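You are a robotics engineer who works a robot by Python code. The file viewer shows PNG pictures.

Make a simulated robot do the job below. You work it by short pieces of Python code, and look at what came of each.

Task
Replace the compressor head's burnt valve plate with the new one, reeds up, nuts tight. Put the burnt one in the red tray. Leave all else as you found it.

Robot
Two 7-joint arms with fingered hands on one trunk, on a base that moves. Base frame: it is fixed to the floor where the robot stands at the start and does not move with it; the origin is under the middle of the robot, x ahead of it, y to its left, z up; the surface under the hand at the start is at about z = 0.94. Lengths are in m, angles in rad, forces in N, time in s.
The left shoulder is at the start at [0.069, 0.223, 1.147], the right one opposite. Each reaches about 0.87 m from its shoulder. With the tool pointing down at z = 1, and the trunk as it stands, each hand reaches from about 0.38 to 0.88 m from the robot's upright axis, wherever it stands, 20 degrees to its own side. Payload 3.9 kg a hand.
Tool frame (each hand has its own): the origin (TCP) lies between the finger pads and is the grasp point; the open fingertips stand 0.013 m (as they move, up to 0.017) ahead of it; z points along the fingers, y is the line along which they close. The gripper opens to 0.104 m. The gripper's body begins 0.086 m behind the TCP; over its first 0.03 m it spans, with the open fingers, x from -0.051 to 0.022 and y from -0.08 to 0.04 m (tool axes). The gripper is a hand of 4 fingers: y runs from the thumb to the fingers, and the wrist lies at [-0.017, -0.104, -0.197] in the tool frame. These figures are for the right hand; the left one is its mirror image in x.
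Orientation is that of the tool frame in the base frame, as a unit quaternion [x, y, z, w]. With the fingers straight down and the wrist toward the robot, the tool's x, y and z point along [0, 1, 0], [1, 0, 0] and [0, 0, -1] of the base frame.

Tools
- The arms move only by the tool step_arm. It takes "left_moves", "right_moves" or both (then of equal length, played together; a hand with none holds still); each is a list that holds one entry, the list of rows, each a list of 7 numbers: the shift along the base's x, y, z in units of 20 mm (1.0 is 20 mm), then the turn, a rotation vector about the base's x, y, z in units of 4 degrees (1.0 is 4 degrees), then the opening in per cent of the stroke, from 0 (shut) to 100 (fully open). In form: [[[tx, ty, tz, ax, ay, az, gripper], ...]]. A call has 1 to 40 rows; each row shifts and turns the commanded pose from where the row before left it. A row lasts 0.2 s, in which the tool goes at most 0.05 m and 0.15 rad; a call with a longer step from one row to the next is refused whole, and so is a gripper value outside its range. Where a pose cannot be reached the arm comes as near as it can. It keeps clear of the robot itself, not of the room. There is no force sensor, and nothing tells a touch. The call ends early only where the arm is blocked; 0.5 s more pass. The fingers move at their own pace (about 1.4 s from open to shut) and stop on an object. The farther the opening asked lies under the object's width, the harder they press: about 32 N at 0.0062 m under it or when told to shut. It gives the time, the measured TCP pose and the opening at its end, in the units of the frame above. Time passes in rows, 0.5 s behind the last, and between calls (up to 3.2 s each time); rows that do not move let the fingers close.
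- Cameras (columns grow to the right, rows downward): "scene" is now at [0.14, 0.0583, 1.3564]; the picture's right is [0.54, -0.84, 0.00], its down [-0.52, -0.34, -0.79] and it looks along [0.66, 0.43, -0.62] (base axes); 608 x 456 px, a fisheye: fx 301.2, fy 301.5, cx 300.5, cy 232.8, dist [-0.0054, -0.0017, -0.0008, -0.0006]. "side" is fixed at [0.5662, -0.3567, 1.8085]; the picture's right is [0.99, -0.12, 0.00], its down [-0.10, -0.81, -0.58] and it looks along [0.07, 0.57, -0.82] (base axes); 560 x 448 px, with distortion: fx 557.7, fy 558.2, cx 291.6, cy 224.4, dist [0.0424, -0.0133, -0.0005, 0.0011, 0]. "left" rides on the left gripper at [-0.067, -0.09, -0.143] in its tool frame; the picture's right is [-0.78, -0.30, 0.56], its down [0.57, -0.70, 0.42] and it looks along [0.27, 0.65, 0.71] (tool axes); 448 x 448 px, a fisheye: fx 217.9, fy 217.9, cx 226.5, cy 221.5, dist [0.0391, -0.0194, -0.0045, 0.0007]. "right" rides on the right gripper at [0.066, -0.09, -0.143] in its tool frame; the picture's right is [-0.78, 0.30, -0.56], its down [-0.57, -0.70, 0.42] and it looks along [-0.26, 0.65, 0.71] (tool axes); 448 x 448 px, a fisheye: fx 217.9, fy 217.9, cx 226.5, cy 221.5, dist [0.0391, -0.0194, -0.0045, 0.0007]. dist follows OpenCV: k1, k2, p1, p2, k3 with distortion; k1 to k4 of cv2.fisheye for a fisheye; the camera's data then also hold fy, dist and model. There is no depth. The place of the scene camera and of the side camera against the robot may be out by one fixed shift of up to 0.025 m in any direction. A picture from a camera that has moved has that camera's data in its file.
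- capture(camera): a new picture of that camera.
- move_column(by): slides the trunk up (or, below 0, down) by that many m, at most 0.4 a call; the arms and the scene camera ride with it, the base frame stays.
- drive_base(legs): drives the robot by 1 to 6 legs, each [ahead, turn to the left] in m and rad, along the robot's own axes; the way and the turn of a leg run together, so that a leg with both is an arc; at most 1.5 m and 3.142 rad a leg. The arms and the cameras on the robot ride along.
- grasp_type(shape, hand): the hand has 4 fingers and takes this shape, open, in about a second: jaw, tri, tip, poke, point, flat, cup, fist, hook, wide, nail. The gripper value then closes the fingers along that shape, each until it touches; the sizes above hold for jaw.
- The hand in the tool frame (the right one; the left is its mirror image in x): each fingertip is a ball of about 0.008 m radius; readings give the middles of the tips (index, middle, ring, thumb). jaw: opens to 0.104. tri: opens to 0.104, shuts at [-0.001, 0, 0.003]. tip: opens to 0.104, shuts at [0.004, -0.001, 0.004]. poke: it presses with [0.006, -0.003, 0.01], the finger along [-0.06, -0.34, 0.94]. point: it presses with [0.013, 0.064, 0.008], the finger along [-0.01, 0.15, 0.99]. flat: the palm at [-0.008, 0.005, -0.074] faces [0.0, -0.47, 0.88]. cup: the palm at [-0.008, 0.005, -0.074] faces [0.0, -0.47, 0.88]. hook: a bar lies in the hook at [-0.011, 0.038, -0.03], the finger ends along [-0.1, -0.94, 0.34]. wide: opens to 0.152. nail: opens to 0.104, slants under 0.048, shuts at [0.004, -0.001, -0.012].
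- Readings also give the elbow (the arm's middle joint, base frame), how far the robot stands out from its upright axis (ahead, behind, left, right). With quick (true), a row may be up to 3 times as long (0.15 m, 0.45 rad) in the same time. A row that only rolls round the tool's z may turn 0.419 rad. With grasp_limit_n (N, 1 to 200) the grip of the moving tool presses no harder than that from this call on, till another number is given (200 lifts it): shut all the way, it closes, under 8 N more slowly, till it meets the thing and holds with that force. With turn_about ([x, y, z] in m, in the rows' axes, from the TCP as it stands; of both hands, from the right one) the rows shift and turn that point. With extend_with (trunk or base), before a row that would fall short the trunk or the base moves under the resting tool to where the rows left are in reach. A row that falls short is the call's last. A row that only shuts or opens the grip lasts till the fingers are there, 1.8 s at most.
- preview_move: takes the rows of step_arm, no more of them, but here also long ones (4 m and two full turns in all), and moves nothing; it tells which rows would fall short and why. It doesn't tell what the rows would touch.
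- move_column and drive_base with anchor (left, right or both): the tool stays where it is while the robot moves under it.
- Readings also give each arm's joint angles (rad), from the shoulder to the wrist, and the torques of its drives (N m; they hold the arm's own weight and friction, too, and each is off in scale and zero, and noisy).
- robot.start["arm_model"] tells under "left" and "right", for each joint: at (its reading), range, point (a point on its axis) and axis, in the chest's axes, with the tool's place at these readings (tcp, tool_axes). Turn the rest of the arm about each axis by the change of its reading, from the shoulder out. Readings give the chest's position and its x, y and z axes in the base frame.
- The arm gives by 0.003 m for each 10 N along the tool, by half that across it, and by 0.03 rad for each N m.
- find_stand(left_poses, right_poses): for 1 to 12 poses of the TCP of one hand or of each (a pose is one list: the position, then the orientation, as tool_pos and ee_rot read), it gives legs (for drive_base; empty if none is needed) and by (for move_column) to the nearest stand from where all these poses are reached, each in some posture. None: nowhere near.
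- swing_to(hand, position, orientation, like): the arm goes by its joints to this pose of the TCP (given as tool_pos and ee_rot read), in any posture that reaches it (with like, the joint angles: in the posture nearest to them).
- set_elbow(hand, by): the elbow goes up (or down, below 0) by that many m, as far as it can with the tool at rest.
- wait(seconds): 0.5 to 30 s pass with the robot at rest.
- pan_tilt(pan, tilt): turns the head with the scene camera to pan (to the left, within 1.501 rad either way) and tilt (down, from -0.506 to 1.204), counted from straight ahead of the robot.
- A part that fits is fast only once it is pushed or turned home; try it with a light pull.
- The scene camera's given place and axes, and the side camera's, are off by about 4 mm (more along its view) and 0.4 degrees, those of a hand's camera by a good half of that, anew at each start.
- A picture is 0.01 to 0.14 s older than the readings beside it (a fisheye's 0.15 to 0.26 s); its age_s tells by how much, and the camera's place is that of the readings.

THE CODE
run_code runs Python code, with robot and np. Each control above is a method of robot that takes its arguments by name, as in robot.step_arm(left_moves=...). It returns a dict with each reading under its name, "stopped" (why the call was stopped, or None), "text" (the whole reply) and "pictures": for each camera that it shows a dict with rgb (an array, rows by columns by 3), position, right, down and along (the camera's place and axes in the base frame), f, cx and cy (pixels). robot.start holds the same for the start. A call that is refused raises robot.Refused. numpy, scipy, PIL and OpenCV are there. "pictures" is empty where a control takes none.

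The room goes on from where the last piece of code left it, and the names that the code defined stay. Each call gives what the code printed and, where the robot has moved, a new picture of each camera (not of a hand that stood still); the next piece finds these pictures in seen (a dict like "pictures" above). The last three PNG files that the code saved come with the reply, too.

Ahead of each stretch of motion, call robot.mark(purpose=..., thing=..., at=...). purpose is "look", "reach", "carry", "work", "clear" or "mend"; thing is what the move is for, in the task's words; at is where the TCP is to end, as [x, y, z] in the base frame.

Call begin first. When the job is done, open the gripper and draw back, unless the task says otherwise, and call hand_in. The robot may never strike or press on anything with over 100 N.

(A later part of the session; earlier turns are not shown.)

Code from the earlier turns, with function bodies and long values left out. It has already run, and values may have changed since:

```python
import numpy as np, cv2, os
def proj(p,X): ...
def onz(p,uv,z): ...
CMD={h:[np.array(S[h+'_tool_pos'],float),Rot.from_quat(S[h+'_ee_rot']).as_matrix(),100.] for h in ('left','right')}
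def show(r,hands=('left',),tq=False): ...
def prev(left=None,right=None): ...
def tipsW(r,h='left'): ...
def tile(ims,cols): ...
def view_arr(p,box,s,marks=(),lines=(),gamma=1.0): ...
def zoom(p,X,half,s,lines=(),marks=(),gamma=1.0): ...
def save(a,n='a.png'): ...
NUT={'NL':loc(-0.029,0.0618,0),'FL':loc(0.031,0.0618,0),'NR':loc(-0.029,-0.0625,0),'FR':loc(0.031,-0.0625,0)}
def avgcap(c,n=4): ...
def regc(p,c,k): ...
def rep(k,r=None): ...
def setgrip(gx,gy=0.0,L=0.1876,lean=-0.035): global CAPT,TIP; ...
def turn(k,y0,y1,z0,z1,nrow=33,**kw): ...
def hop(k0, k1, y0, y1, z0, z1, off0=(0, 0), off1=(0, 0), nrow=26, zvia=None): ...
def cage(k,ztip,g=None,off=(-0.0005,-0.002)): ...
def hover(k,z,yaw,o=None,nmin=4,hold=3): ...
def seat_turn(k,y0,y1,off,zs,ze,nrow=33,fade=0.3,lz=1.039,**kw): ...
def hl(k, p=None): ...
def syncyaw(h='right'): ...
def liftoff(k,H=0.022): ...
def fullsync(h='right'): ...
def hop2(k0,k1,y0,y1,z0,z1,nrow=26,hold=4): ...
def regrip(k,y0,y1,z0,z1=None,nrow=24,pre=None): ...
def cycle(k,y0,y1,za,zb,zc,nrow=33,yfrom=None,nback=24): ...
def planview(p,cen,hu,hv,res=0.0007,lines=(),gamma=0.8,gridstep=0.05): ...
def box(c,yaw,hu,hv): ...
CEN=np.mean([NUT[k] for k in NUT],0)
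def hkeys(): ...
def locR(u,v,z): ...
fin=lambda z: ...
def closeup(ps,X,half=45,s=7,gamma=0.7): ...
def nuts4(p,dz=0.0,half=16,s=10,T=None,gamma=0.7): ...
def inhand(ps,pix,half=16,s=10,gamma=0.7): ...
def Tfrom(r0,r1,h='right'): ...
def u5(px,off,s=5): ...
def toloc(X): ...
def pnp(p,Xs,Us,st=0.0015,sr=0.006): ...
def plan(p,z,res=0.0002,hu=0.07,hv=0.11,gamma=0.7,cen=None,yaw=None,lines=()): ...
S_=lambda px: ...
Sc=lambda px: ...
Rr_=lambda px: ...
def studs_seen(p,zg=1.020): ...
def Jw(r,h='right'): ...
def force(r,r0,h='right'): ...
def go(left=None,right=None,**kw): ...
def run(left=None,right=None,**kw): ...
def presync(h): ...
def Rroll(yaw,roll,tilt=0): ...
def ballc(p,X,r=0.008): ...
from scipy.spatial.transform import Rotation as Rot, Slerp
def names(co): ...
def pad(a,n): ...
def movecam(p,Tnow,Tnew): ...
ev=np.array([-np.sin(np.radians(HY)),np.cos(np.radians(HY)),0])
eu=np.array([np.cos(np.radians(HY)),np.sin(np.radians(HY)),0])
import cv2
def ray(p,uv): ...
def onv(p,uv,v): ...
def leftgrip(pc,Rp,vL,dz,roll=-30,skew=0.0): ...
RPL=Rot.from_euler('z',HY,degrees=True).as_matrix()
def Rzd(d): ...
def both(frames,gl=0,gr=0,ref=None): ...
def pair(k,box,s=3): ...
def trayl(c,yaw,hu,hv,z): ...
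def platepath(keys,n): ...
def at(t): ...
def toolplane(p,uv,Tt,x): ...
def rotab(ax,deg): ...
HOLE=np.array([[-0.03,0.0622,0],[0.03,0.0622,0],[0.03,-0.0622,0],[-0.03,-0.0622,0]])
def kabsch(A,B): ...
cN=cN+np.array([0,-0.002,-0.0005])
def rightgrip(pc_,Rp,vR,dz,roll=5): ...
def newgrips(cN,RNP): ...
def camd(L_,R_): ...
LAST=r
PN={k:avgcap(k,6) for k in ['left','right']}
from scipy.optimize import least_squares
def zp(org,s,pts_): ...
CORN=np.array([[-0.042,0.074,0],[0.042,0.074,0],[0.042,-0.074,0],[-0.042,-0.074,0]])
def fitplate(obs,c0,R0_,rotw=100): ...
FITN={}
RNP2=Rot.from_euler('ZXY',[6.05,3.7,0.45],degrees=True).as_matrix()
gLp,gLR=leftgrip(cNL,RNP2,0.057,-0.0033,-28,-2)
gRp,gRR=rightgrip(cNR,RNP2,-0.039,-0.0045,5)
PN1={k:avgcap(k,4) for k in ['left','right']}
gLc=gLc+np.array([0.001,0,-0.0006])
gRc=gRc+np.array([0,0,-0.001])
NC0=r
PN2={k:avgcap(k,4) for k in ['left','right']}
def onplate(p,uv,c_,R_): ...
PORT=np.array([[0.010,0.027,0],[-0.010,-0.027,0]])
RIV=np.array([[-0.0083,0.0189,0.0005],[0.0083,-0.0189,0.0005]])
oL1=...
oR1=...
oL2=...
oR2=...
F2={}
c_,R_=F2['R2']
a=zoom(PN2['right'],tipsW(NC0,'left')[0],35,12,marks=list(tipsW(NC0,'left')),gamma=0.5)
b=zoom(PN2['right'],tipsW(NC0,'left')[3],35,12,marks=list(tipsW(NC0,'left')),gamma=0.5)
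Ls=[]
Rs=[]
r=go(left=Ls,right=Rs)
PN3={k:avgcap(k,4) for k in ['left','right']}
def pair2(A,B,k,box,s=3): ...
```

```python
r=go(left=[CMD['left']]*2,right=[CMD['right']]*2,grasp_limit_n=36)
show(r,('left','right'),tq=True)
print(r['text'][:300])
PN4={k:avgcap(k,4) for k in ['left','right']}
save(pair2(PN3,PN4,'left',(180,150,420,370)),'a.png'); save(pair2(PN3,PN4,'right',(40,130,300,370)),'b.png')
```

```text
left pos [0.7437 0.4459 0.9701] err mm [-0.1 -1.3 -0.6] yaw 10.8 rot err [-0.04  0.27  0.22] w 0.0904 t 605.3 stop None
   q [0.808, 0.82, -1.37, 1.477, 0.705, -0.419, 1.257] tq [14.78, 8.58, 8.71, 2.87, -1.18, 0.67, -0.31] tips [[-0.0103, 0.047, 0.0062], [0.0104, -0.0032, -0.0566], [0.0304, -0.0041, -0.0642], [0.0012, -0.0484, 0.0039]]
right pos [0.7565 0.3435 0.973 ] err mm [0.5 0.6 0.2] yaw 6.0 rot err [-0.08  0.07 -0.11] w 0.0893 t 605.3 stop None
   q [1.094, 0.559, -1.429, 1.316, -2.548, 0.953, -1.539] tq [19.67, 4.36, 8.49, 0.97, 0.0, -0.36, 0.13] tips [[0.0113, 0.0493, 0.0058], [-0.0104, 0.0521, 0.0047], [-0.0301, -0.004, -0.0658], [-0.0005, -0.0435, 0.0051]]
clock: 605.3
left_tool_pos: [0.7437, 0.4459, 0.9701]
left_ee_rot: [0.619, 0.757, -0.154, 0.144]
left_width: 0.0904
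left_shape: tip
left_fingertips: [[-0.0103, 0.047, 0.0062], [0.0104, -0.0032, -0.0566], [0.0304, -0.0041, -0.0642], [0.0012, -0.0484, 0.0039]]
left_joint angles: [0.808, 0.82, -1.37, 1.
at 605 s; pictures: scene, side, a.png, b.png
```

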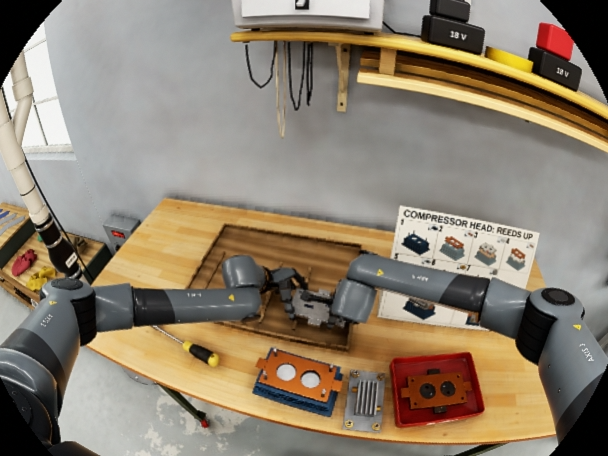

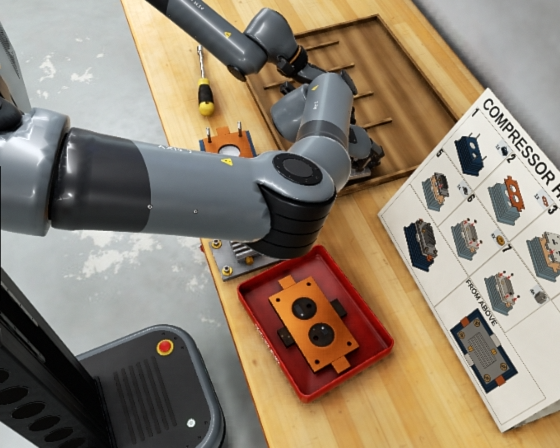

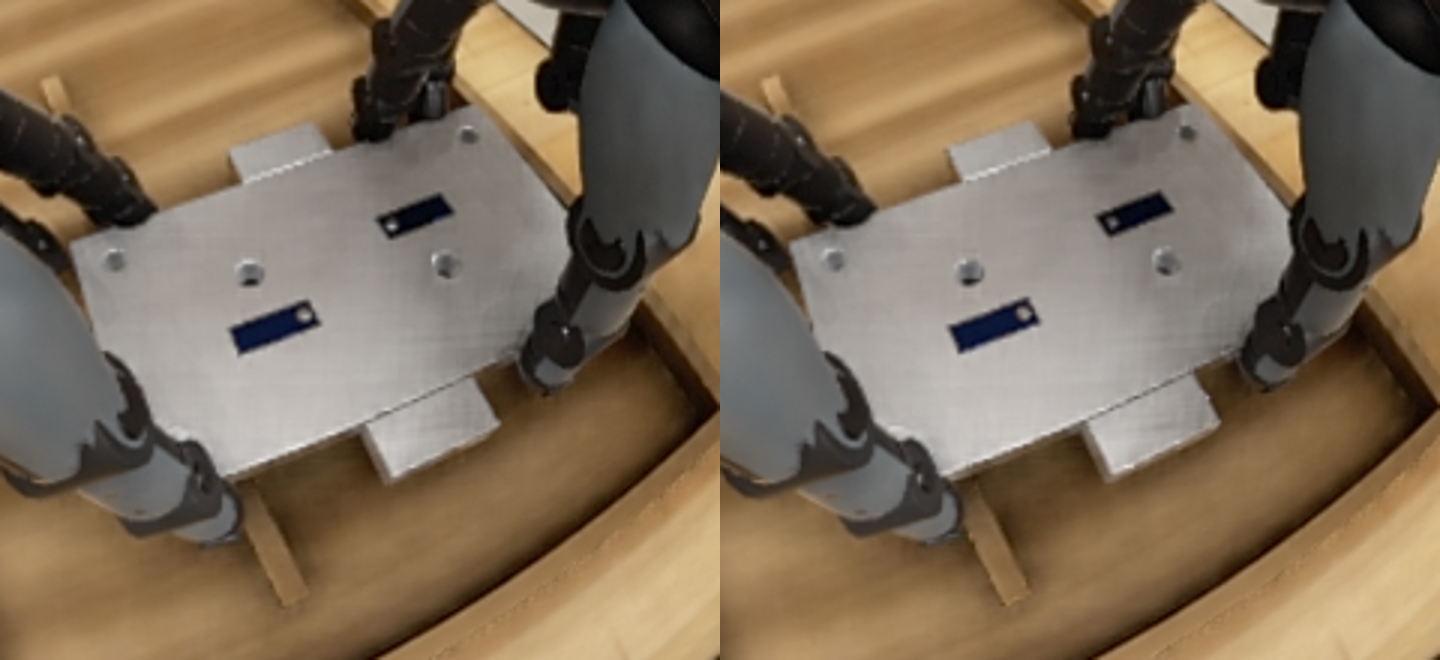

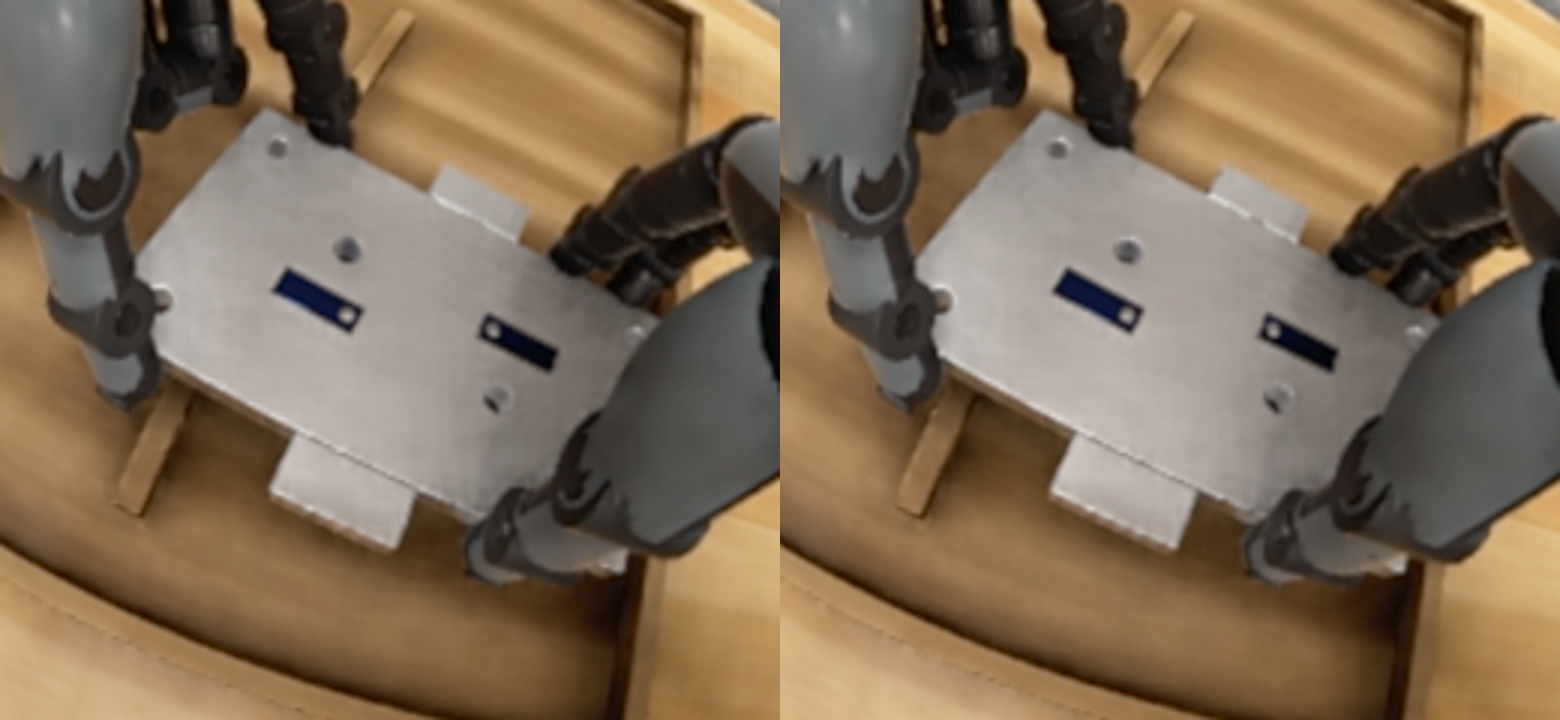

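```python
from scipy.ndimage import map_coordinates, gaussian_filter
def pview(p,c_,R_,hu=0.062,hv=0.082,res=0.0002,gamma=0.8,dz=0.):
    vs=np.arange(hv,-hv,-res); us=np.arange(hu,-hu,-res)
    UU,VV=np.meshgrid(us,vs,indexing='ij')
    X=c_+UU[...,None]*R_[:,0]+VV[...,None]*R_[:,1]+dz*R_[:,2]
    px=proj(p,X.reshape(-1,3))
    im=np.stack([map_coordinates(p['rgb'][...,i].astype(float),[px[:,1],px[:,0]],order=3,mode='nearest') for i in range(3)],-1).reshape(UU.shape+(3,))
    return (np.clip(im/255,0,1)**gamma*255).astype(np.uint8)
save(np.vstack([pview(PN1['left'],*F2['L1']),pview(PN['right'],*FITN['R'])]),'a.png')
```

```text
at 605 s; pictures: a.png
```

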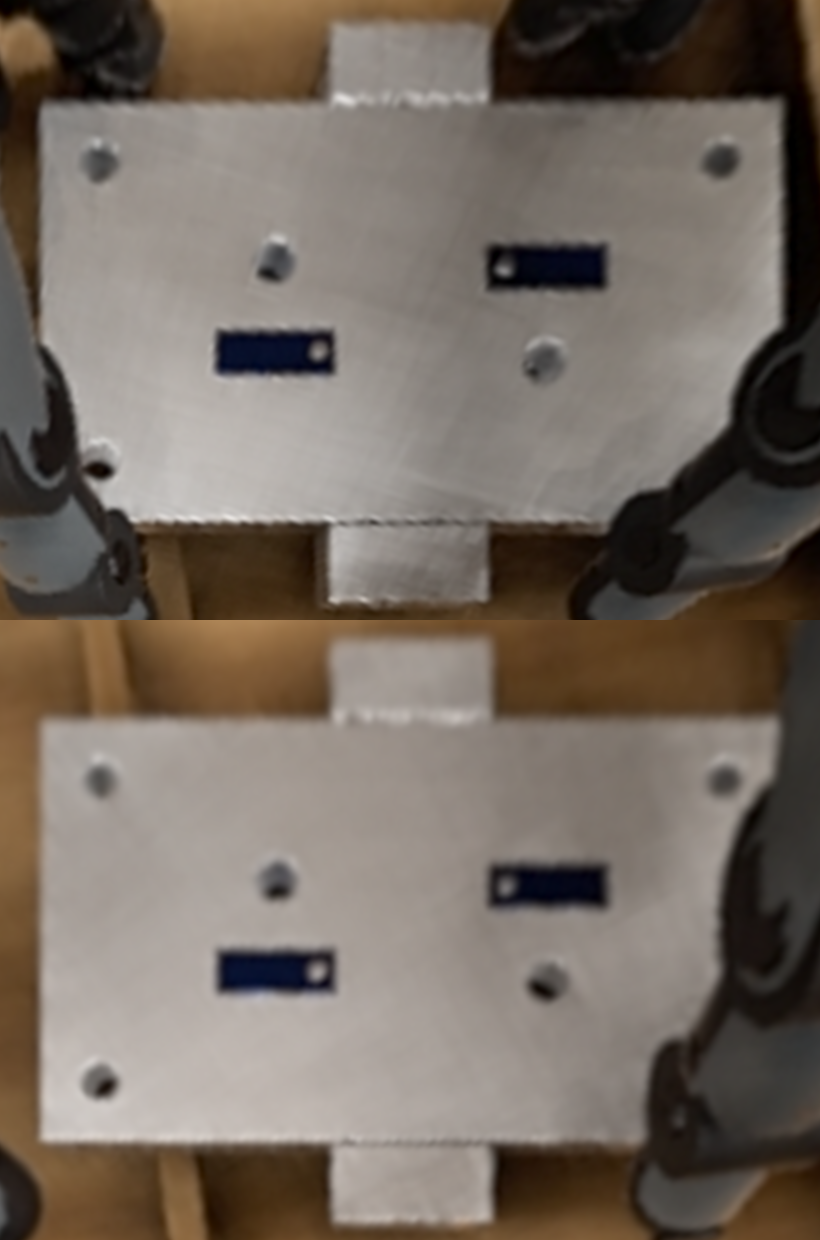

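```python
def segs_rect(cu,cv,hu,hv,n_u=1,n_v=3):
    S_2=[]
    for s in (1,-1):
        for i in range(n_v):
            a_=-hv+0.001+(2*hv-0.002)*i/n_v; b_=a_+(2*hv-0.002)/n_v
            S_2.append(((cu+s*hu,cv+a_),(cu+s*hu,cv+b_),(s,0)))
        S_2.append(((cu-hu+0.001,cv+s*hv),(cu+hu-0.001,cv+s*hv),(0,s)))
    return S_2
REEDS=segs_rect(-0.0085,0.027,0.0043,0.0116)+segs_rect(0.0085,-0.027,0.0043,0.0116)
def lineS(u0,v0,u1,v1,nrm,n):
    return [((u0+(u1-u0)*i/n,v0+(v1-v0)*i/n),(u0+(u1-u0)*(i+1)/n,v0+(v1-v0)*(i+1)/n),nrm) for i in range(n)]
OUTL={'left':lineS(0.042,0.020,0.042,0.040,(1,0),3)+lineS(0.042,-0.072,0.042,-0.064,(1,0),1)+lineS(-0.042,0.02,-0.042,0.046,(-1,0),4)+lineS(-0.042,-0.03,-0.042,-0.019,(-1,0),2)+lineS(0.012,0.074,0.038,0.074,(0,1),3)+lineS(0.01,-0.074,0.04,-0.074,(0,-1),4),
      'right':lineS(0.042,0.020,0.042,0.040,(1,0),3)+lineS(0.042,0.066,0.042,0.072,(1,0),1)+lineS(-0.042,0.02,-0.042,0.05,(-1,0),4)+lineS(-0.042,-0.035,-0.042,-0.019,(-1,0),2)+lineS(-0.02,0.074,0.04,0.074,(0,1),7)}
def edgeobs(p,c_,R_,S_2,rng=0.002,dz=0.):
    t=np.arange(-rng,rng+1e-9,0.0001); out=[]
    rgb=p['rgb'].astype(float)
    for a_,b_,nr in S_2:
        a_=np.array(a_);b_=np.array(b_);nr=np.array(nr,float)
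        Q=a_[None,None]+np.linspace(0,1,9)[:,None,None]*(b_-a_)[None,None]+t[None,:,None]*nr[None,None]
        X=c_+Q[...,0:1]*R_[:,0]+Q[...,1:2]*R_[:,1]+dz*R_[:,2]
        px=proj(p,X.reshape(-1,3))
        im=np.stack([map_coordinates(rgb[...,i],[px[:,1],px[:,0]],order=1,mode='nearest') for i in range(3)],-1).reshape(9,len(t),3).mean(0)
        g=np.linalg.norm(np.gradient(gaussian_filter(im,(3,0),mode='nearest'),axis=0),axis=1)
        i=np.argmax(g[3:-3])+3; w_=np.clip(g-0.6*g[i],0,None); w_[np.abs(np.arange(len(t))-i)>8]=0
        off=(w_*t).sum()/w_.sum(); m=(a_+b_)/2
        Xe=c_+(m[0]+off*nr[0])*R_[:,0]+(m[1]+off*nr[1])*R_[:,1]+dz*R_[:,2]
        out.append((proj(p,Xe),m,nr,g[i],dz))
    return out
def edgefit(pp,c_,R_,S_by,it=3,rng=0.003,prior=30):
    for k in range(it):
        ob=[(p,edgeobs(p,c_,R_,S_by[h],rng if k==0 else 0.0015)) for h,p in pp.items()]
        pre_=[(np.array(p['position'],float),ray(p,np.array([o_[0] for o_ in O_])),np.array([o_[1] for o_ in O_]),np.array([o_[2] for o_ in O_])) for p,O_ in ob]
        def rs(x_):
            Rn=Rot.from_rotvec(x_[3:]).as_matrix()@R_; cn=c_+x_[:3]; res_=[]
            for o_,D,M,N in pre_:
                t=((cn-o_)@Rn[:,2])/(D@Rn[:,2]); Q=((o_+t[:,None]*D-cn)@Rn)[:,:2]
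                res_.append(((Q-M)*N).sum(1)*1000)
            return np.r_[np.concatenate(res_),x_[3:5]*prior]
        s_=least_squares(rs,np.zeros(6),x_scale=[1e-3]*3+[1e-2]*3,loss='soft_l1',f_scale=0.2)
        c_=c_+s_.x[:3]; R_=Rot.from_rotvec(s_.x[3:]).as_matrix()@R_
    return c_,R_,np.median(np.abs(s_.fun[:-2])),np.abs(s_.fun[:-2]).max()
SEG={h:REEDS+OUTL[h] for h in OUTL}
def eul(R_): return np.round(Rot.from_matrix(R_).as_euler('ZXY',degrees=True),2)
c0_=F2['L2'][0]+np.array([0.001,0.001,0.010]); R0_=Rot.from_euler('ZXY',[9,1.0,0.3],degrees=True).as_matrix()
F4={}
for h in ['left','right']:
    c_,R_,m1,m2=edgefit({h:PN4[h]},c0_+(np.array([0.001,-0.002,0]) if h=='right' else 0),R0_,SEG,it=4,prior=10); F4[h]=(c_,R_)
    print(h,np.round(c_,4),eul(R_),round(m1,3),round(m2,2))
    print(np.round((tipsW(LAST,h)-c_)@R_,4))
save(np.vstack([pview(PN4[h],*F4[h]) for h in F4]),'a.png')
```

```text
left [0.7519 0.3854 0.9717] [9.58 0.72 1.54] 0.148 0.67
[[ 0.0493  0.05   -0.0049]
 [-0.0005  0.0942  0.0448]
 [-0.0018  0.1155  0.0433]
 [-0.0464  0.0595 -0.0049]]
right [0.7534 0.3841 0.9732] [ 9.25 -0.3   0.99] 0.175 0.47
[[ 0.0465 -0.0314 -0.0041]
 [ 0.0481 -0.0531 -0.0064]
 [-0.0102 -0.0803  0.0597]
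 [-0.0468 -0.0378 -0.006 ]]
at 605 s; pictures: a.png
```

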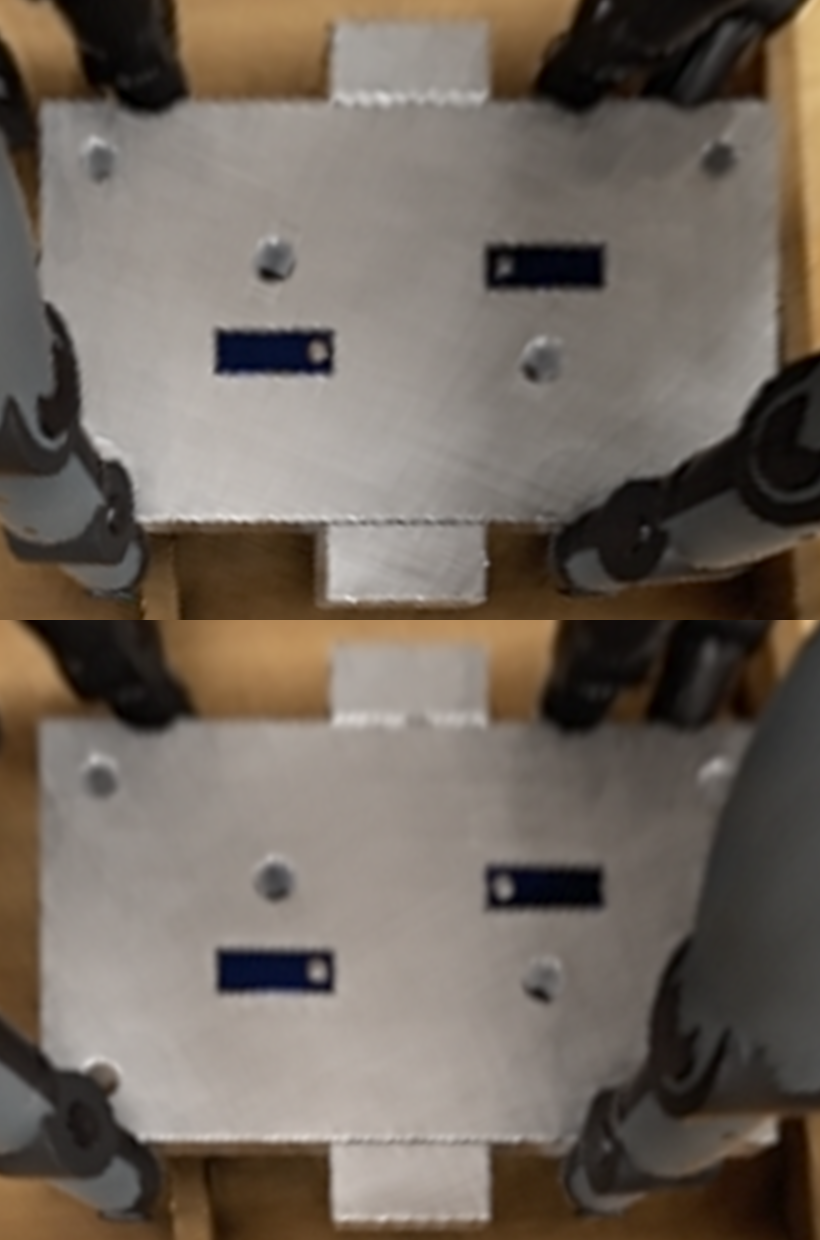

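```python
pcN=np.array([0.7535,0.3845,0.9715]); RN_=Rot.from_euler('ZX',[9.3,0.5],degrees=True).as_matrix()
REFN=(pcN,RN_,CMD['left'][0].copy(),CMD['left'][1].copy(),CMD['right'][0].copy(),CMD['right'][1].copy())
pcI=np.r_[CEN[:2],1.0645]+0.026*eu+0.001*ev
fr=platepath([(pcN,9.3,0.5),(pcN+np.array([-0.004,-0.001,0.035]),9.3,0.4),(np.array([0.70,0.371,1.058]),9.2,0.2),(np.array([0.64,0.358,1.068]),9.1,0.),(pcI,9.0,0.)],20)
Ls,Rs=both(fr,ref=REFN)
for i,L_ in enumerate(Ls): L_[0]=L_[0]+np.array([0.001,-0.0012,0])*(i+1)/len(Ls)
for f_ in fr: print(np.round(f_[0],3),end='')
print(prev(left=Ls,right=Rs))
r=go(left=Ls,right=Rs)
show(r,('left','right'),tq=True); NC2=r
PI={k:avgcap(k,6) for k in ['left','right','side','scene']}
save(view_arr(PI['left'],(180,150,420,380),4,gamma=0.7),'a.png'); save(view_arr(PI['right'],(40,130,300,380),4,gamma=0.7),'b.png')
```

```text
[0.753 0.384 0.973][0.753 0.384 0.978][0.753 0.384 0.987][0.751 0.384 0.998][0.748 0.383 1.011][0.741 0.381 1.025][0.73  0.378 1.038][0.716 0.375 1.05 ][0.702 0.372 1.057][0.689 0.368 1.061][0.673 0.365 1.065][0.657 0.361 1.067][0.641 0.358 1.068][0.625 0.355 1.068][0.609 0.352 1.068][0.595 0.349 1.067][0.584 0.347 1.066][0.576 0.346 1.065][0.571 0.345 1.065][0.569 0.345 1.064]every row is in reach
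left fingertips at the last pose, as now bent (base frame): [[0.607, 0.401, 1.06], [0.553, 0.438, 1.11], [0.548, 0.458, 1.109], [0.513, 0.396, 1.061]]
right fingertips at the last pose, as now bent (base frame): [[0.619, 0.319, 1.063], [0.623, 0.297, 1.061], [0.571, 0.263, 1.127], [0.528, 0.298, 1.062]]
left pos [0.5602 0.4053 1.0629] err mm [-0.7 -0.8 -0.3] yaw 10.3 rot err [ 0.08 -0.03  0.1 ] w 0.0905 t 609.5 stop None
   q [0.457, 1.328, -1.222, 2.307, 0.257, -0.63, 1.616] tq [9.19, 7.79, 7.7, 5.8, -1.21, 1.05, -0.18] tips [[-0.0103, 0.047, 0.0062], [0.0104, -0.0032, -0.0566], [0.0304, -0.0041, -0.0642], [-0.0006, -0.0474, 0.0032]]
right pos [0.5718 0.3029 1.0672] err mm [ 0.2 -0.   1. ] yaw 5.6 rot err [ 0.18  0.08 -0.13] w 0.0887 t 609.5 stop None
   q [1.136, 0.733, -1.449, 2.103, -2.613, 1.482, -1.178] tq [14.37, 0.24, 8.54, 2.76, -0.01, -0.54, 0.18] tips [[0.0113, 0.0493, 0.0058], [-0.0104, 0.0521, 0.0047], [-0.0301, -0.004, -0.0658], [0.0002, -0.0425, 0.0057]]
at 610 s; pictures: scene, right, left, side, a.png, b.png
```

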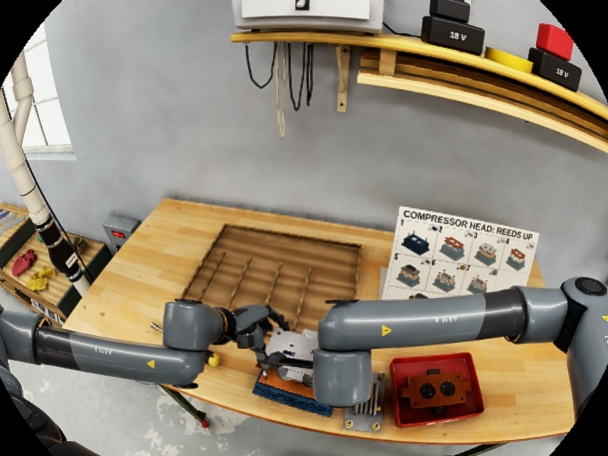

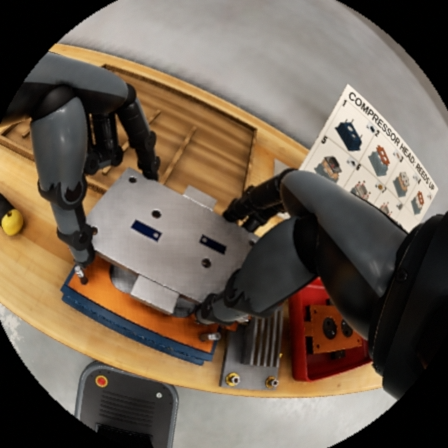

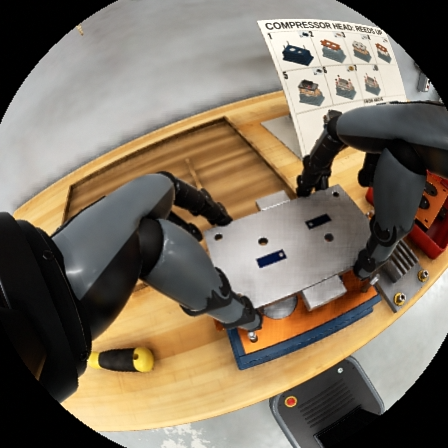

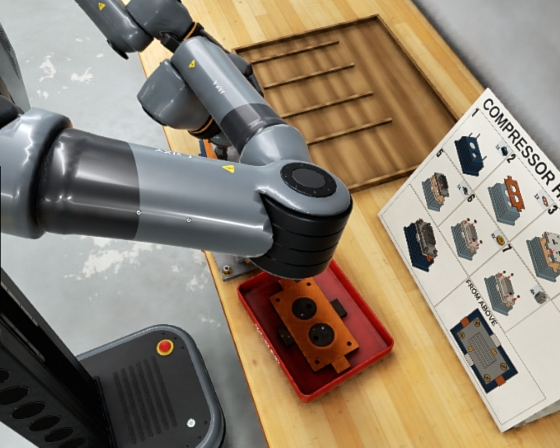

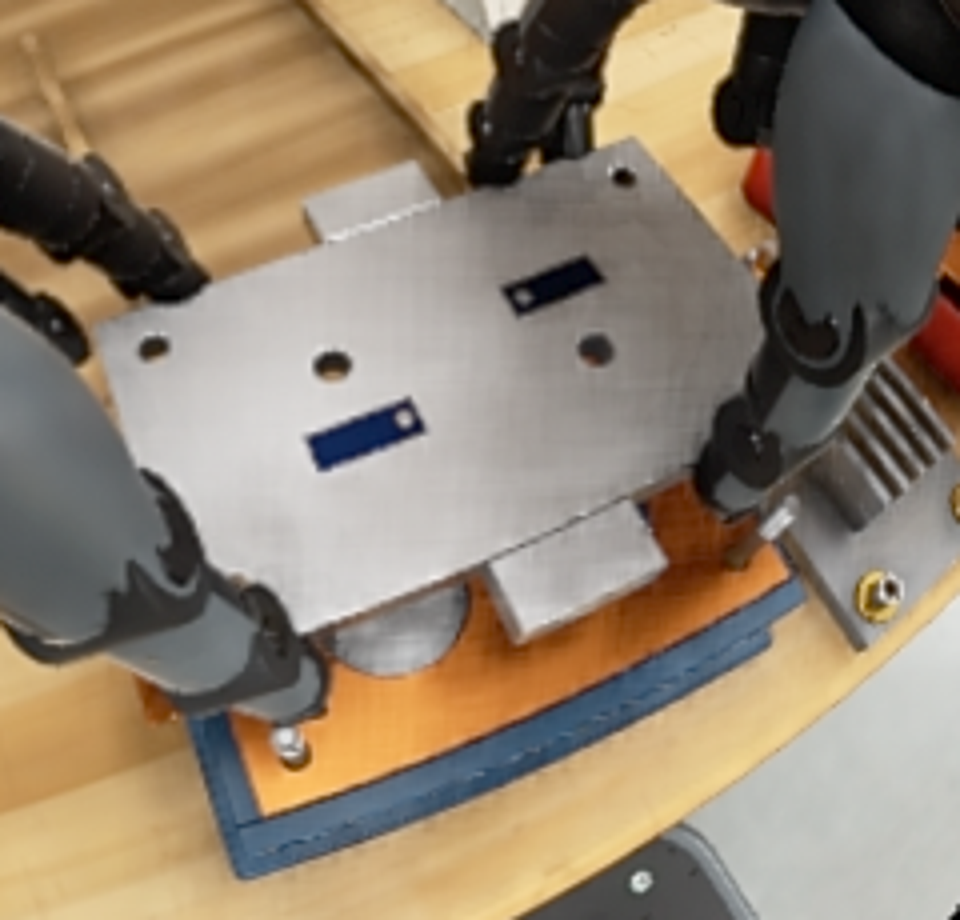

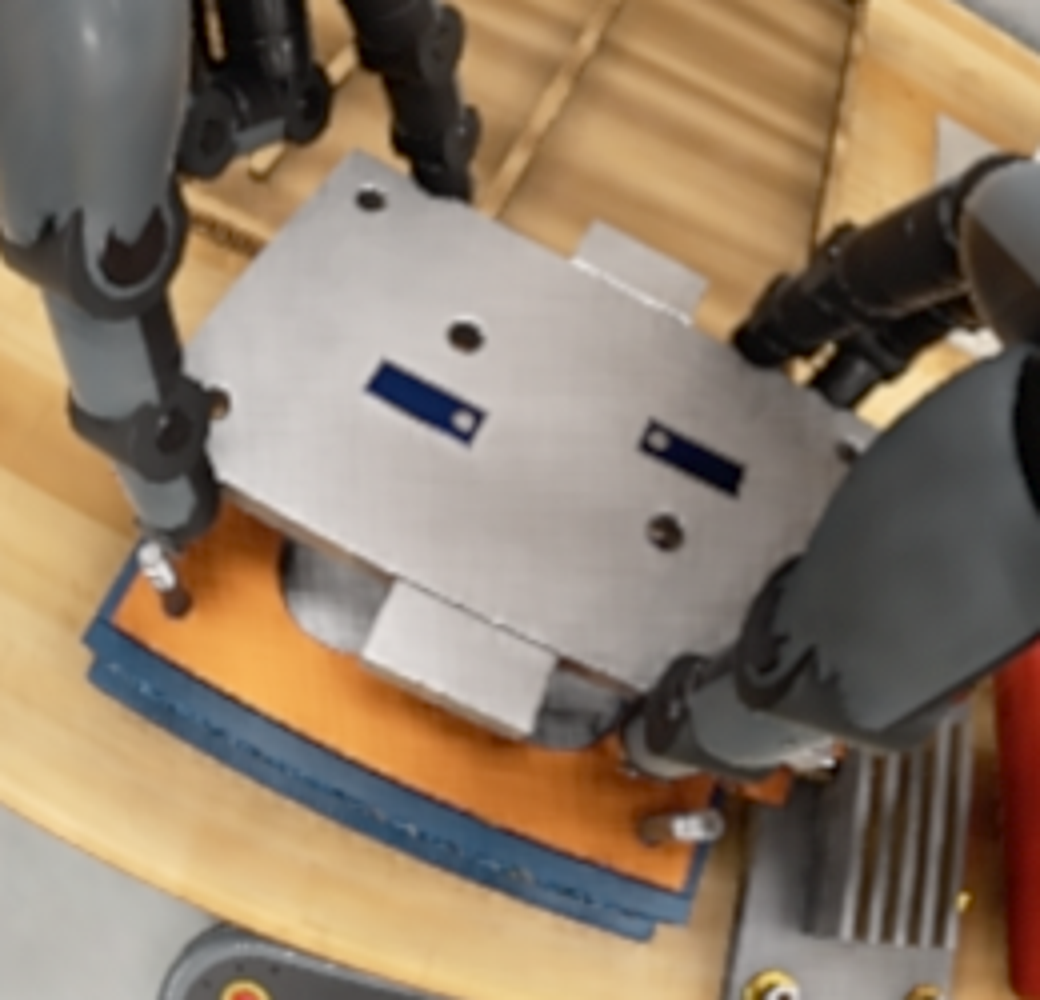

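```python
def spots(p,pts_,half=9,s=14,gamma=0.9):
    ims=[];orgs=[]
    for u_ in pts_:
        x0,y0=int(round(u_[0]))-half,int(round(u_[1]))-half
        im=np.array(view_arr(p,(x0,y0,x0+2*half,y0+2*half),s,gamma=gamma)).copy()
        cx,cy=(u_[0]-x0+0.5)*s,(u_[1]-y0+0.5)*s
        cv2.drawMarker(im,(int(round(cx)),int(round(cy))),(255,0,255),cv2.MARKER_CROSS,12,1)
        ims.append(im); orgs.append((x0,y0))
    return ims
ptsL=zp((180,150),4,[(153,348),(623,177),(332,365),(597,349),(404,417),(523,297),(288,741),(791,507)])
ptsR=zp((40,130),4,[(371,199),(465,336),(666,533),(464,420),(658,439),(150,553),(713,824)])
ims=spots(PI['left'],ptsL)+spots(PI['right'],ptsR)
ims.append(np.zeros_like(ims[0]))
save(tile(ims,4),'a.png')
```

```text
at 610 s; pictures: a.png
```

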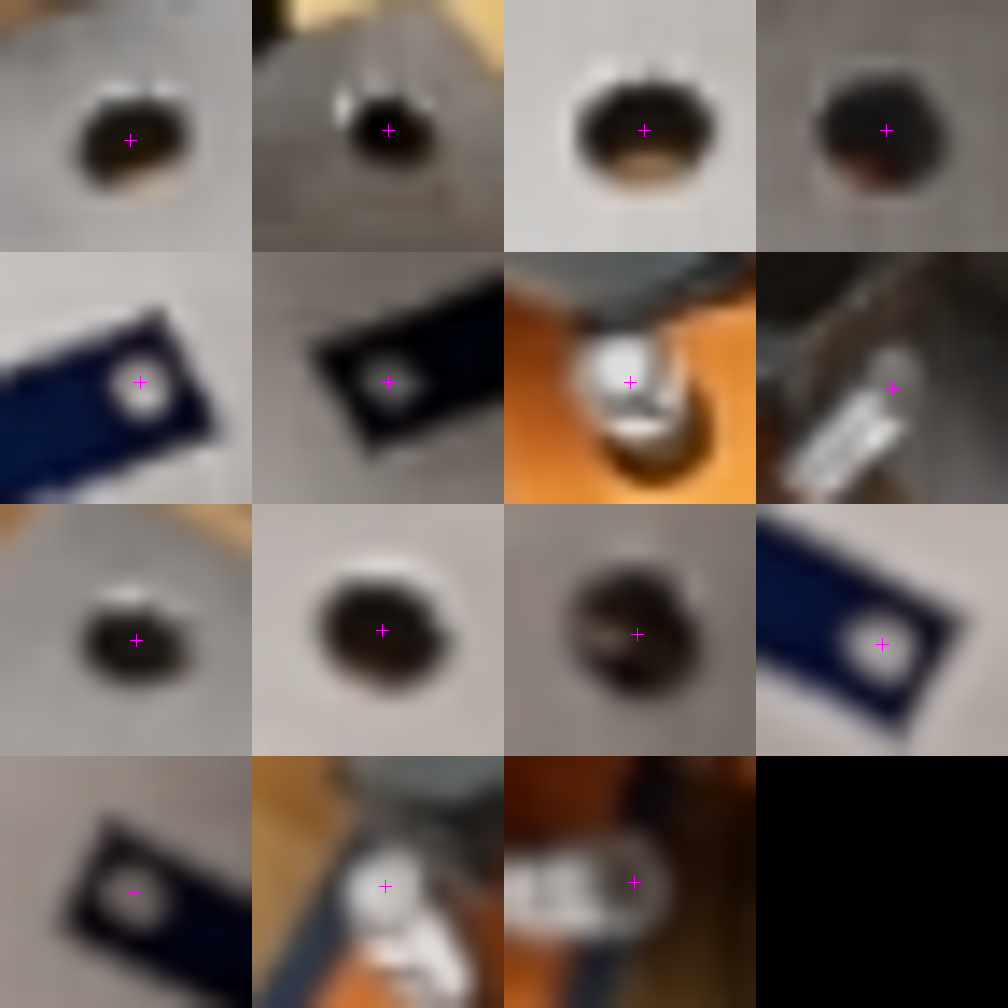

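```python
aL=ptsL+np.array([(4,-1),(-2,-4),(0,-2),(-3,0),(0,0),(0,0),(-7,-8),(-2,-8)])/14
aR=ptsR+np.array([(-1,-1),(0,-3),(-2,-4),(-3,0),(-2,0),(-2,4),(-4,-1)])/14
RIV=np.array([[-0.0085,0.0188,0.001],[0.0085,-0.0188,0.001]])
obL=(PI['left'],np.vstack([HOLE[1:3],PORT,RIV,CORN[[1,2]]]),np.vstack([aL[:6],zp((180,150),4,[(92,326),(635,136)])]))
obR=(PI['right'],np.vstack([HOLE[1:2],PORT,RIV,CORN[[1]]]),np.vstack([aR[:5],zp((40,130),4,[(357,147)])]))
FI={}
for h,ob,st in [('left',obL,aL[6:]),('right',obR,aR[5:])]:
    c_,R_,e_=fitplate([ob],pcI,RPL,rotw=300)
    c2,R2_,m1,m2=edgefit({h:PI[h]},c_,R_,SEG,it=3,rng=0.002,prior=30)
    S_3=np.array([onz(PI[h],u_,1.0445) for u_ in st]); d_=S_3[0]-S_3[1]
    o_=np.array(PI[h]['position']); k_=0.1244/np.linalg.norm(d_); S_4=o_+(S_3-o_)*k_
    yw=np.degrees(np.arctan2(-d_[0],d_[1]))
    print(h,'plate pts',np.round(c_,4),eul(R_),np.abs(e_).max(),'edges',np.round(c2,4),eul(R2_),round(m1,2))
    print('   studs',np.round(S_3,4),np.round(np.linalg.norm(d_),4),'scaled',np.round(S_4,4),'yaw',round(yw,2))
    for cc,RR in [(c_,R_),(c2,R2_)]:
        Hn=cc+HOLE[[0,3]]@RR.T-0.009*RR[:,2]
        print('   hole-stud (u,v,z) mm',np.round((Hn-S_3)@RPL*1000,1).tolist(),np.round((Hn-S_4)@RPL*1000,1).tolist())
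    FI[h]=(c_,R_,c2,R2_,S_3,S_4)
print(NUT)
```

```text
left plate pts [0.5698 0.3459 1.0642] [9.14 0.   0.18] 0.58 edges [0.5689 0.3462 1.0663] [9.4  0.39 2.19] 0.17
   studs [[0.5034 0.3994 1.0445]
 [0.5228 0.2774 1.0445]] 0.1236 scaled [[0.5036 0.3995 1.0433]
 [0.523  0.2766 1.0433]] yaw 9.0
   hole-stud (u,v,z) mm [[27.0, -1.1, 10.8], [27.4, -1.9, 10.8]] [[26.9, -1.2, 12.1], [27.2, -1.2, 12.0]]
   hole-stud (u,v,z) mm [[25.6, -0.7, 14.4], [26.5, -1.5, 13.6]] [[25.4, -0.7, 15.6], [26.3, -0.7, 14.8]]
right plate pts [0.5684 0.3438 1.0644] [ 9.09 -0.09  0.06] 0.38 edges [0.5675 0.3434 1.0662] [ 9.08 -0.55  0.89] 0.16
   studs [[0.5018 0.3971 1.0445]
 [0.5211 0.2737 1.0445]] 0.1249 scaled [[0.5017 0.3968 1.0452]
 [0.5209 0.2739 1.0452]] yaw 8.89
   hole-stud (u,v,z) mm [[27.4, -0.9, 10.8], [27.8, -0.4, 11.0]] [[27.5, -0.7, 10.1], [27.9, -0.7, 10.3]]
   hole-stud (u,v,z) mm [[26.3, -1.2, 12.5], [26.7, -0.7, 13.7]] [[26.4, -1.0, 11.8], [26.8, -1.0, 13.0]]
{'NL': array([0.5044, 0.3962, 0.    ]), 'FL': array([0.5637, 0.4056, 0.    ]), 'NR': array([0.5238, 0.2734, 0.    ]), 'FR': array([0.5831, 0.2828, 0.    ])}
at 610 s; pictures: none, as the robot has not moved
```

```python
REFI=(pcI,RPL,CMD['left'][0].copy(),CMD['left'][1].copy(),CMD['right'][0].copy(),CMD['right'][1].copy())
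dI=-0.0271*eu+0.0013*ev
RI=Rzd(8.88)
fr=[(pcI+dI*s+np.array([0,0,dz]),RI) for s,dz in [(0.15,0),(0.45,0),(0.75,0),(0.95,-0.001),(1.0,-0.0035),(1.0,-0.0055)]]
Ls,Rs=both(fr,ref=REFI)
r=go(left=Ls,right=Rs)
show(r,('left','right')); NC3=r
for h in ['left','right']: print(h,np.round((np.array(r[h+'_tool_pos'])-NC2[h+'_tool_pos'])@RPL*1000,1))
PJ={k:avgcap(k,6) for k in ['left','right']}
save(view_arr(PJ['left'],(180,150,420,380),4,gamma=0.7),'a.png'); save(view_arr(PJ['right'],(40,130,300,380),4,gamma=0.7),'b.png')
cb=np.r_[CEN[:2],1.006]
save(np.vstack([np.hstack([pview(PP[h],cb-0.045*eu,RPL,hu=0.025,hv=0.09,res=0.00025) for PP in (PI,PJ)]) for h in ['left','right']]),'c.png')
```

```text
left pos [0.5332 0.4025 1.0582] err mm [-0.9 -0.6  0.5] yaw 10.2 rot err [0.05 0.11 0.12] w 0.0904 t 611.2 stop None
right pos [0.5435 0.2997 1.0607] err mm [-1.  -0.3  0. ] yaw 5.8 rot err [0.09 0.14 0.15] w 0.0886 t 611.2 stop None
left [-27.1   1.5  -4.7]
right [-28.5   1.3  -6.5]
at 611 s; pictures: scene, right, left, side, a.png, b.png, c.png
```

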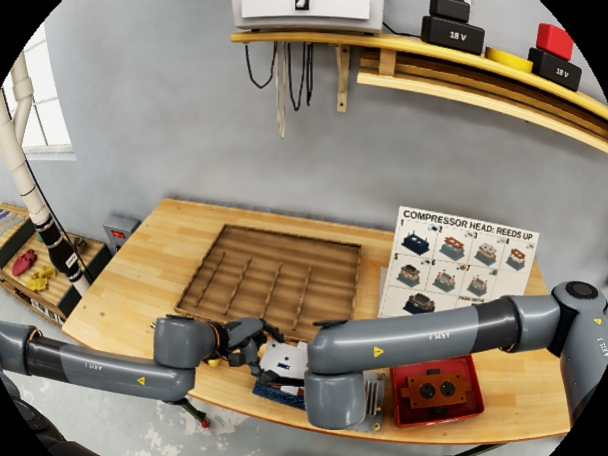

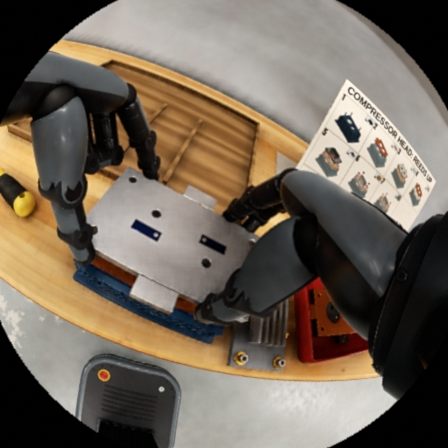

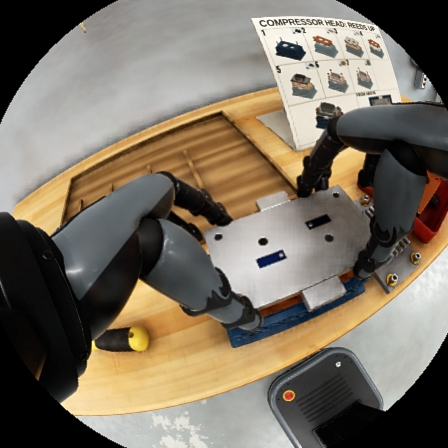

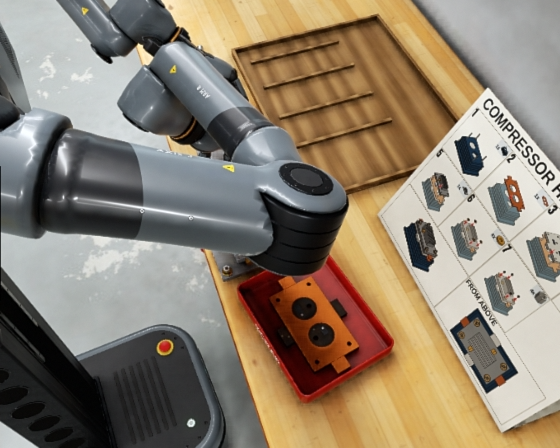

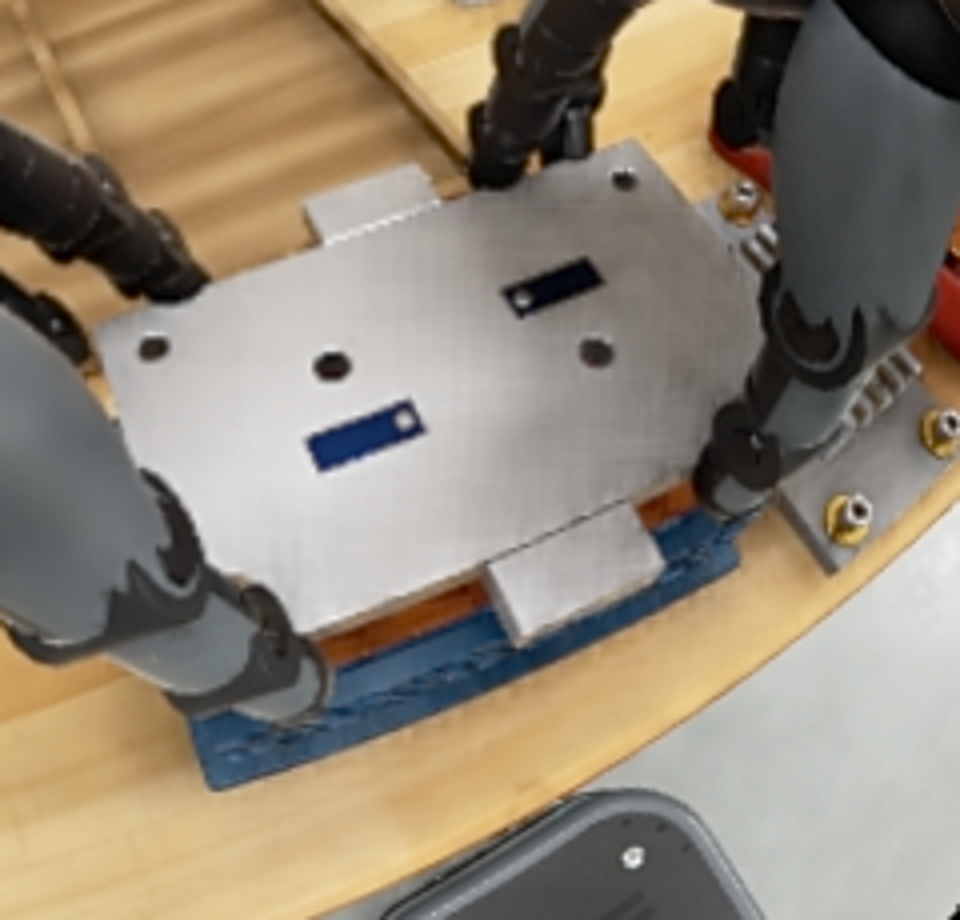

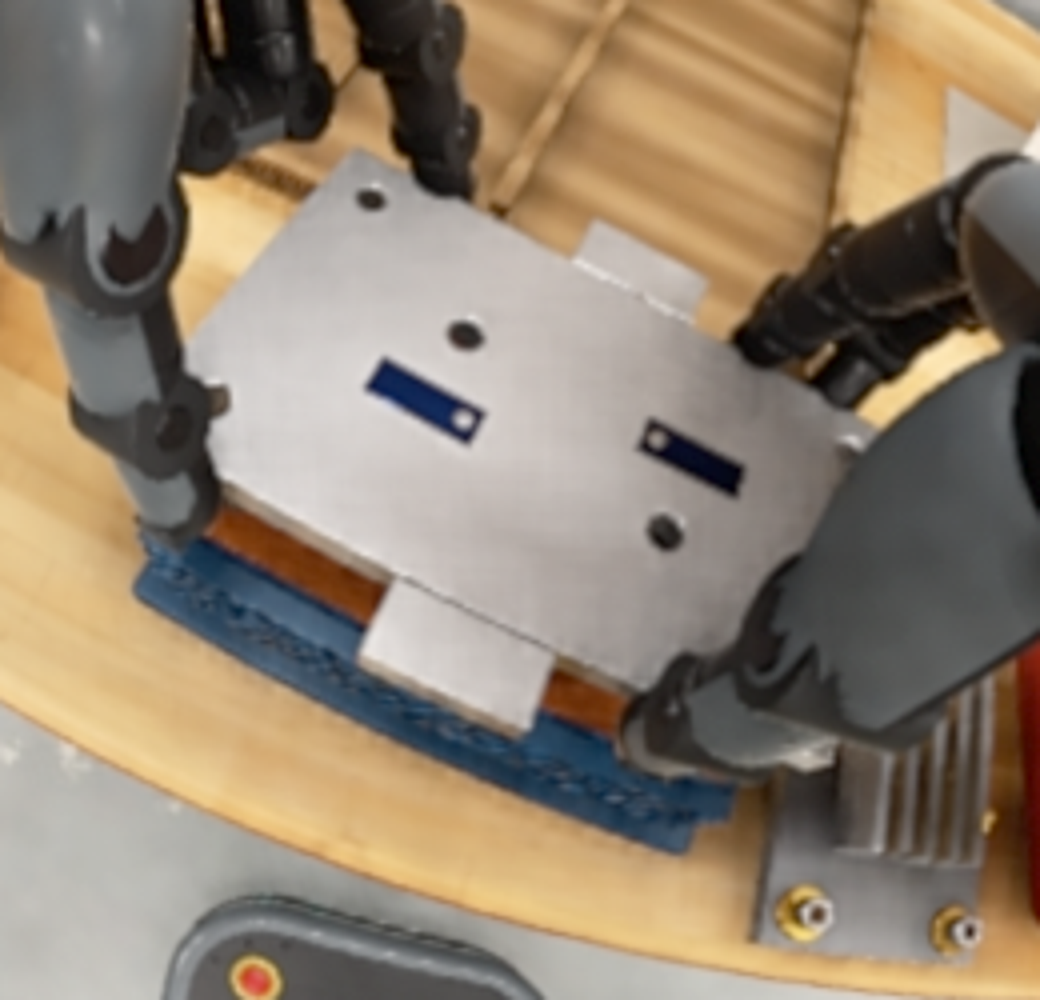

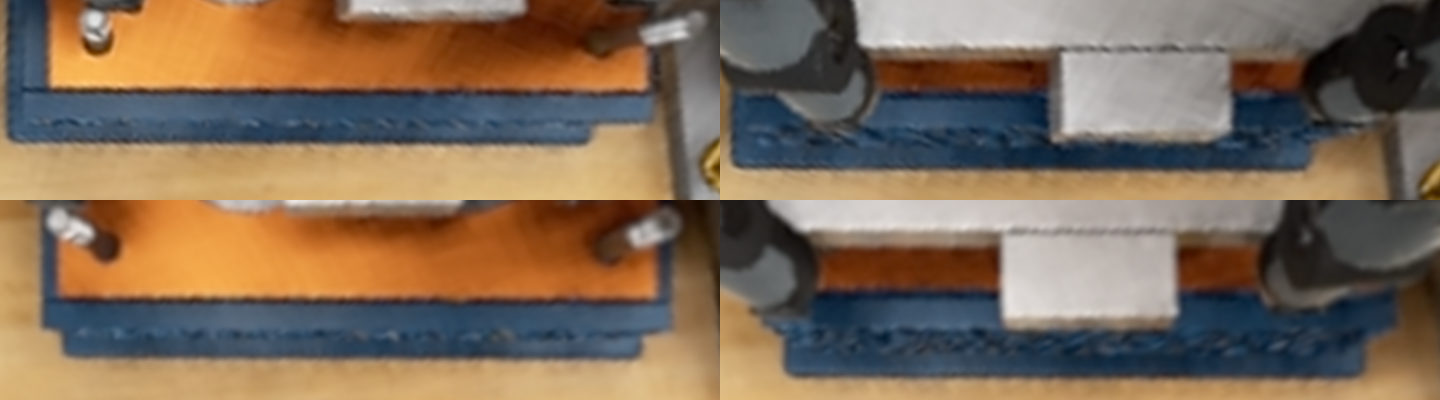

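```python
GE=lineS(-0.042,0.025,-0.042,0.048,(-1,0),4)+lineS(-0.042,-0.045,-0.042,-0.03,(-1,0),3)
def relplate(PP,h,c_,R_):
    c2,R2_,m1,m2=edgefit({h:PP[h]},c_,R_,{h:REEDS+OUTL[h]},it=3,rng=0.003,prior=300)
    return c2,R2_
def gedge(p,S_2,z=1.006,c0=None):
    cb=np.r_[CEN[:2],z] if c0 is None else c0
    O_=edgeobs(p,cb,RPL,S_2,rng=0.004)
    return np.array([(onz(p,o_[0],z)-cb)@RPL for o_ in O_])
GEs={'left':lineS(-0.042,0.012,-0.042,0.048,(-1,0),5)+lineS(-0.042,-0.055,-0.042,-0.042,(-1,0),2),'right':lineS(-0.042,0.025,-0.042,0.062,(-1,0),5)+lineS(-0.042,-0.045,-0.042,-0.028,(-1,0),2)}
for h in ['left','right']:
    ca,Ra=relplate(PI,h,FI[h][0],FI[h][1]); cb_,Rb=relplate(PJ,h,FI[h][0]+dI+np.array([0,0,-0.0055]),FI[h][1])
    ga=gedge(PI[h],GEs[h]); gb=gedge(PJ[h],GEs[h])
    print(h,'plate move',np.round((cb_-ca)@RPL*1000,2),eul(Ra),eul(Rb))
    print('  gasket edge u',np.round(ga[:,0]*1000,2),np.round(gb[:,0]*1000,2))
    # base flange corners (z~0.952) for v
    for PP in (PI,PJ):
        O_=edgeobs(PP[h],np.r_[CEN[:2],0.952],RPL,[((-0.0625,0.087),(-0.059,0.087),(0,1)),((-0.0625,-0.087),(-0.059,-0.087),(0,-1))],rng=0.006)
        print('  flange',np.round([(onz(PP[h],o_[0],0.952)-np.r_[CEN[:2],0.952])@RPL*1000 for o_ in O_],1).tolist())
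save(np.vstack([np.hstack([pview(PP[h],np.r_[CEN[:2],0.952]-0.055*eu,RPL,hu=0.025,hv=0.1,res=0.00025) for PP in (PI,PJ)]) for h in ['left','right']]),'c.png')
```

```text
left plate move [-28.75  -0.05  -6.9 ] [9.34 0.01 0.22] [9.2  0.02 0.21]
  gasket edge u [-41.95 -41.94 -41.96 -42.01 -41.81 -42.28 -42.29] [-42.56 -42.61 -42.51 -44.93 -44.83 -42.31 -44.31]
  flange [[-60.7, 82.1, 0.0], [-60.8, -92.0, 0.0]]
  flange [[-60.8, 86.0, 0.0], [-60.8, -84.3, 0.0]]
right plate move [-27.38   0.33  -4.14] [ 9.32 -0.12  0.1 ] [ 9.02 -0.12  0.1 ]
  gasket edge u [-44.11 -44.13 -44.07 -44.12 -44.11 -44.39 -44.33] [-42.37 -44.84 -44.78 -42.19 -42.32 -42.87 -42.24]
  flange [[-60.7, 82.3, 0.0], [-60.7, -86.9, 0.0]]
  flange [[-60.7, 85.7, 0.0], [-60.7, -81.8, 0.0]]
at 611 s; pictures: c.png
```

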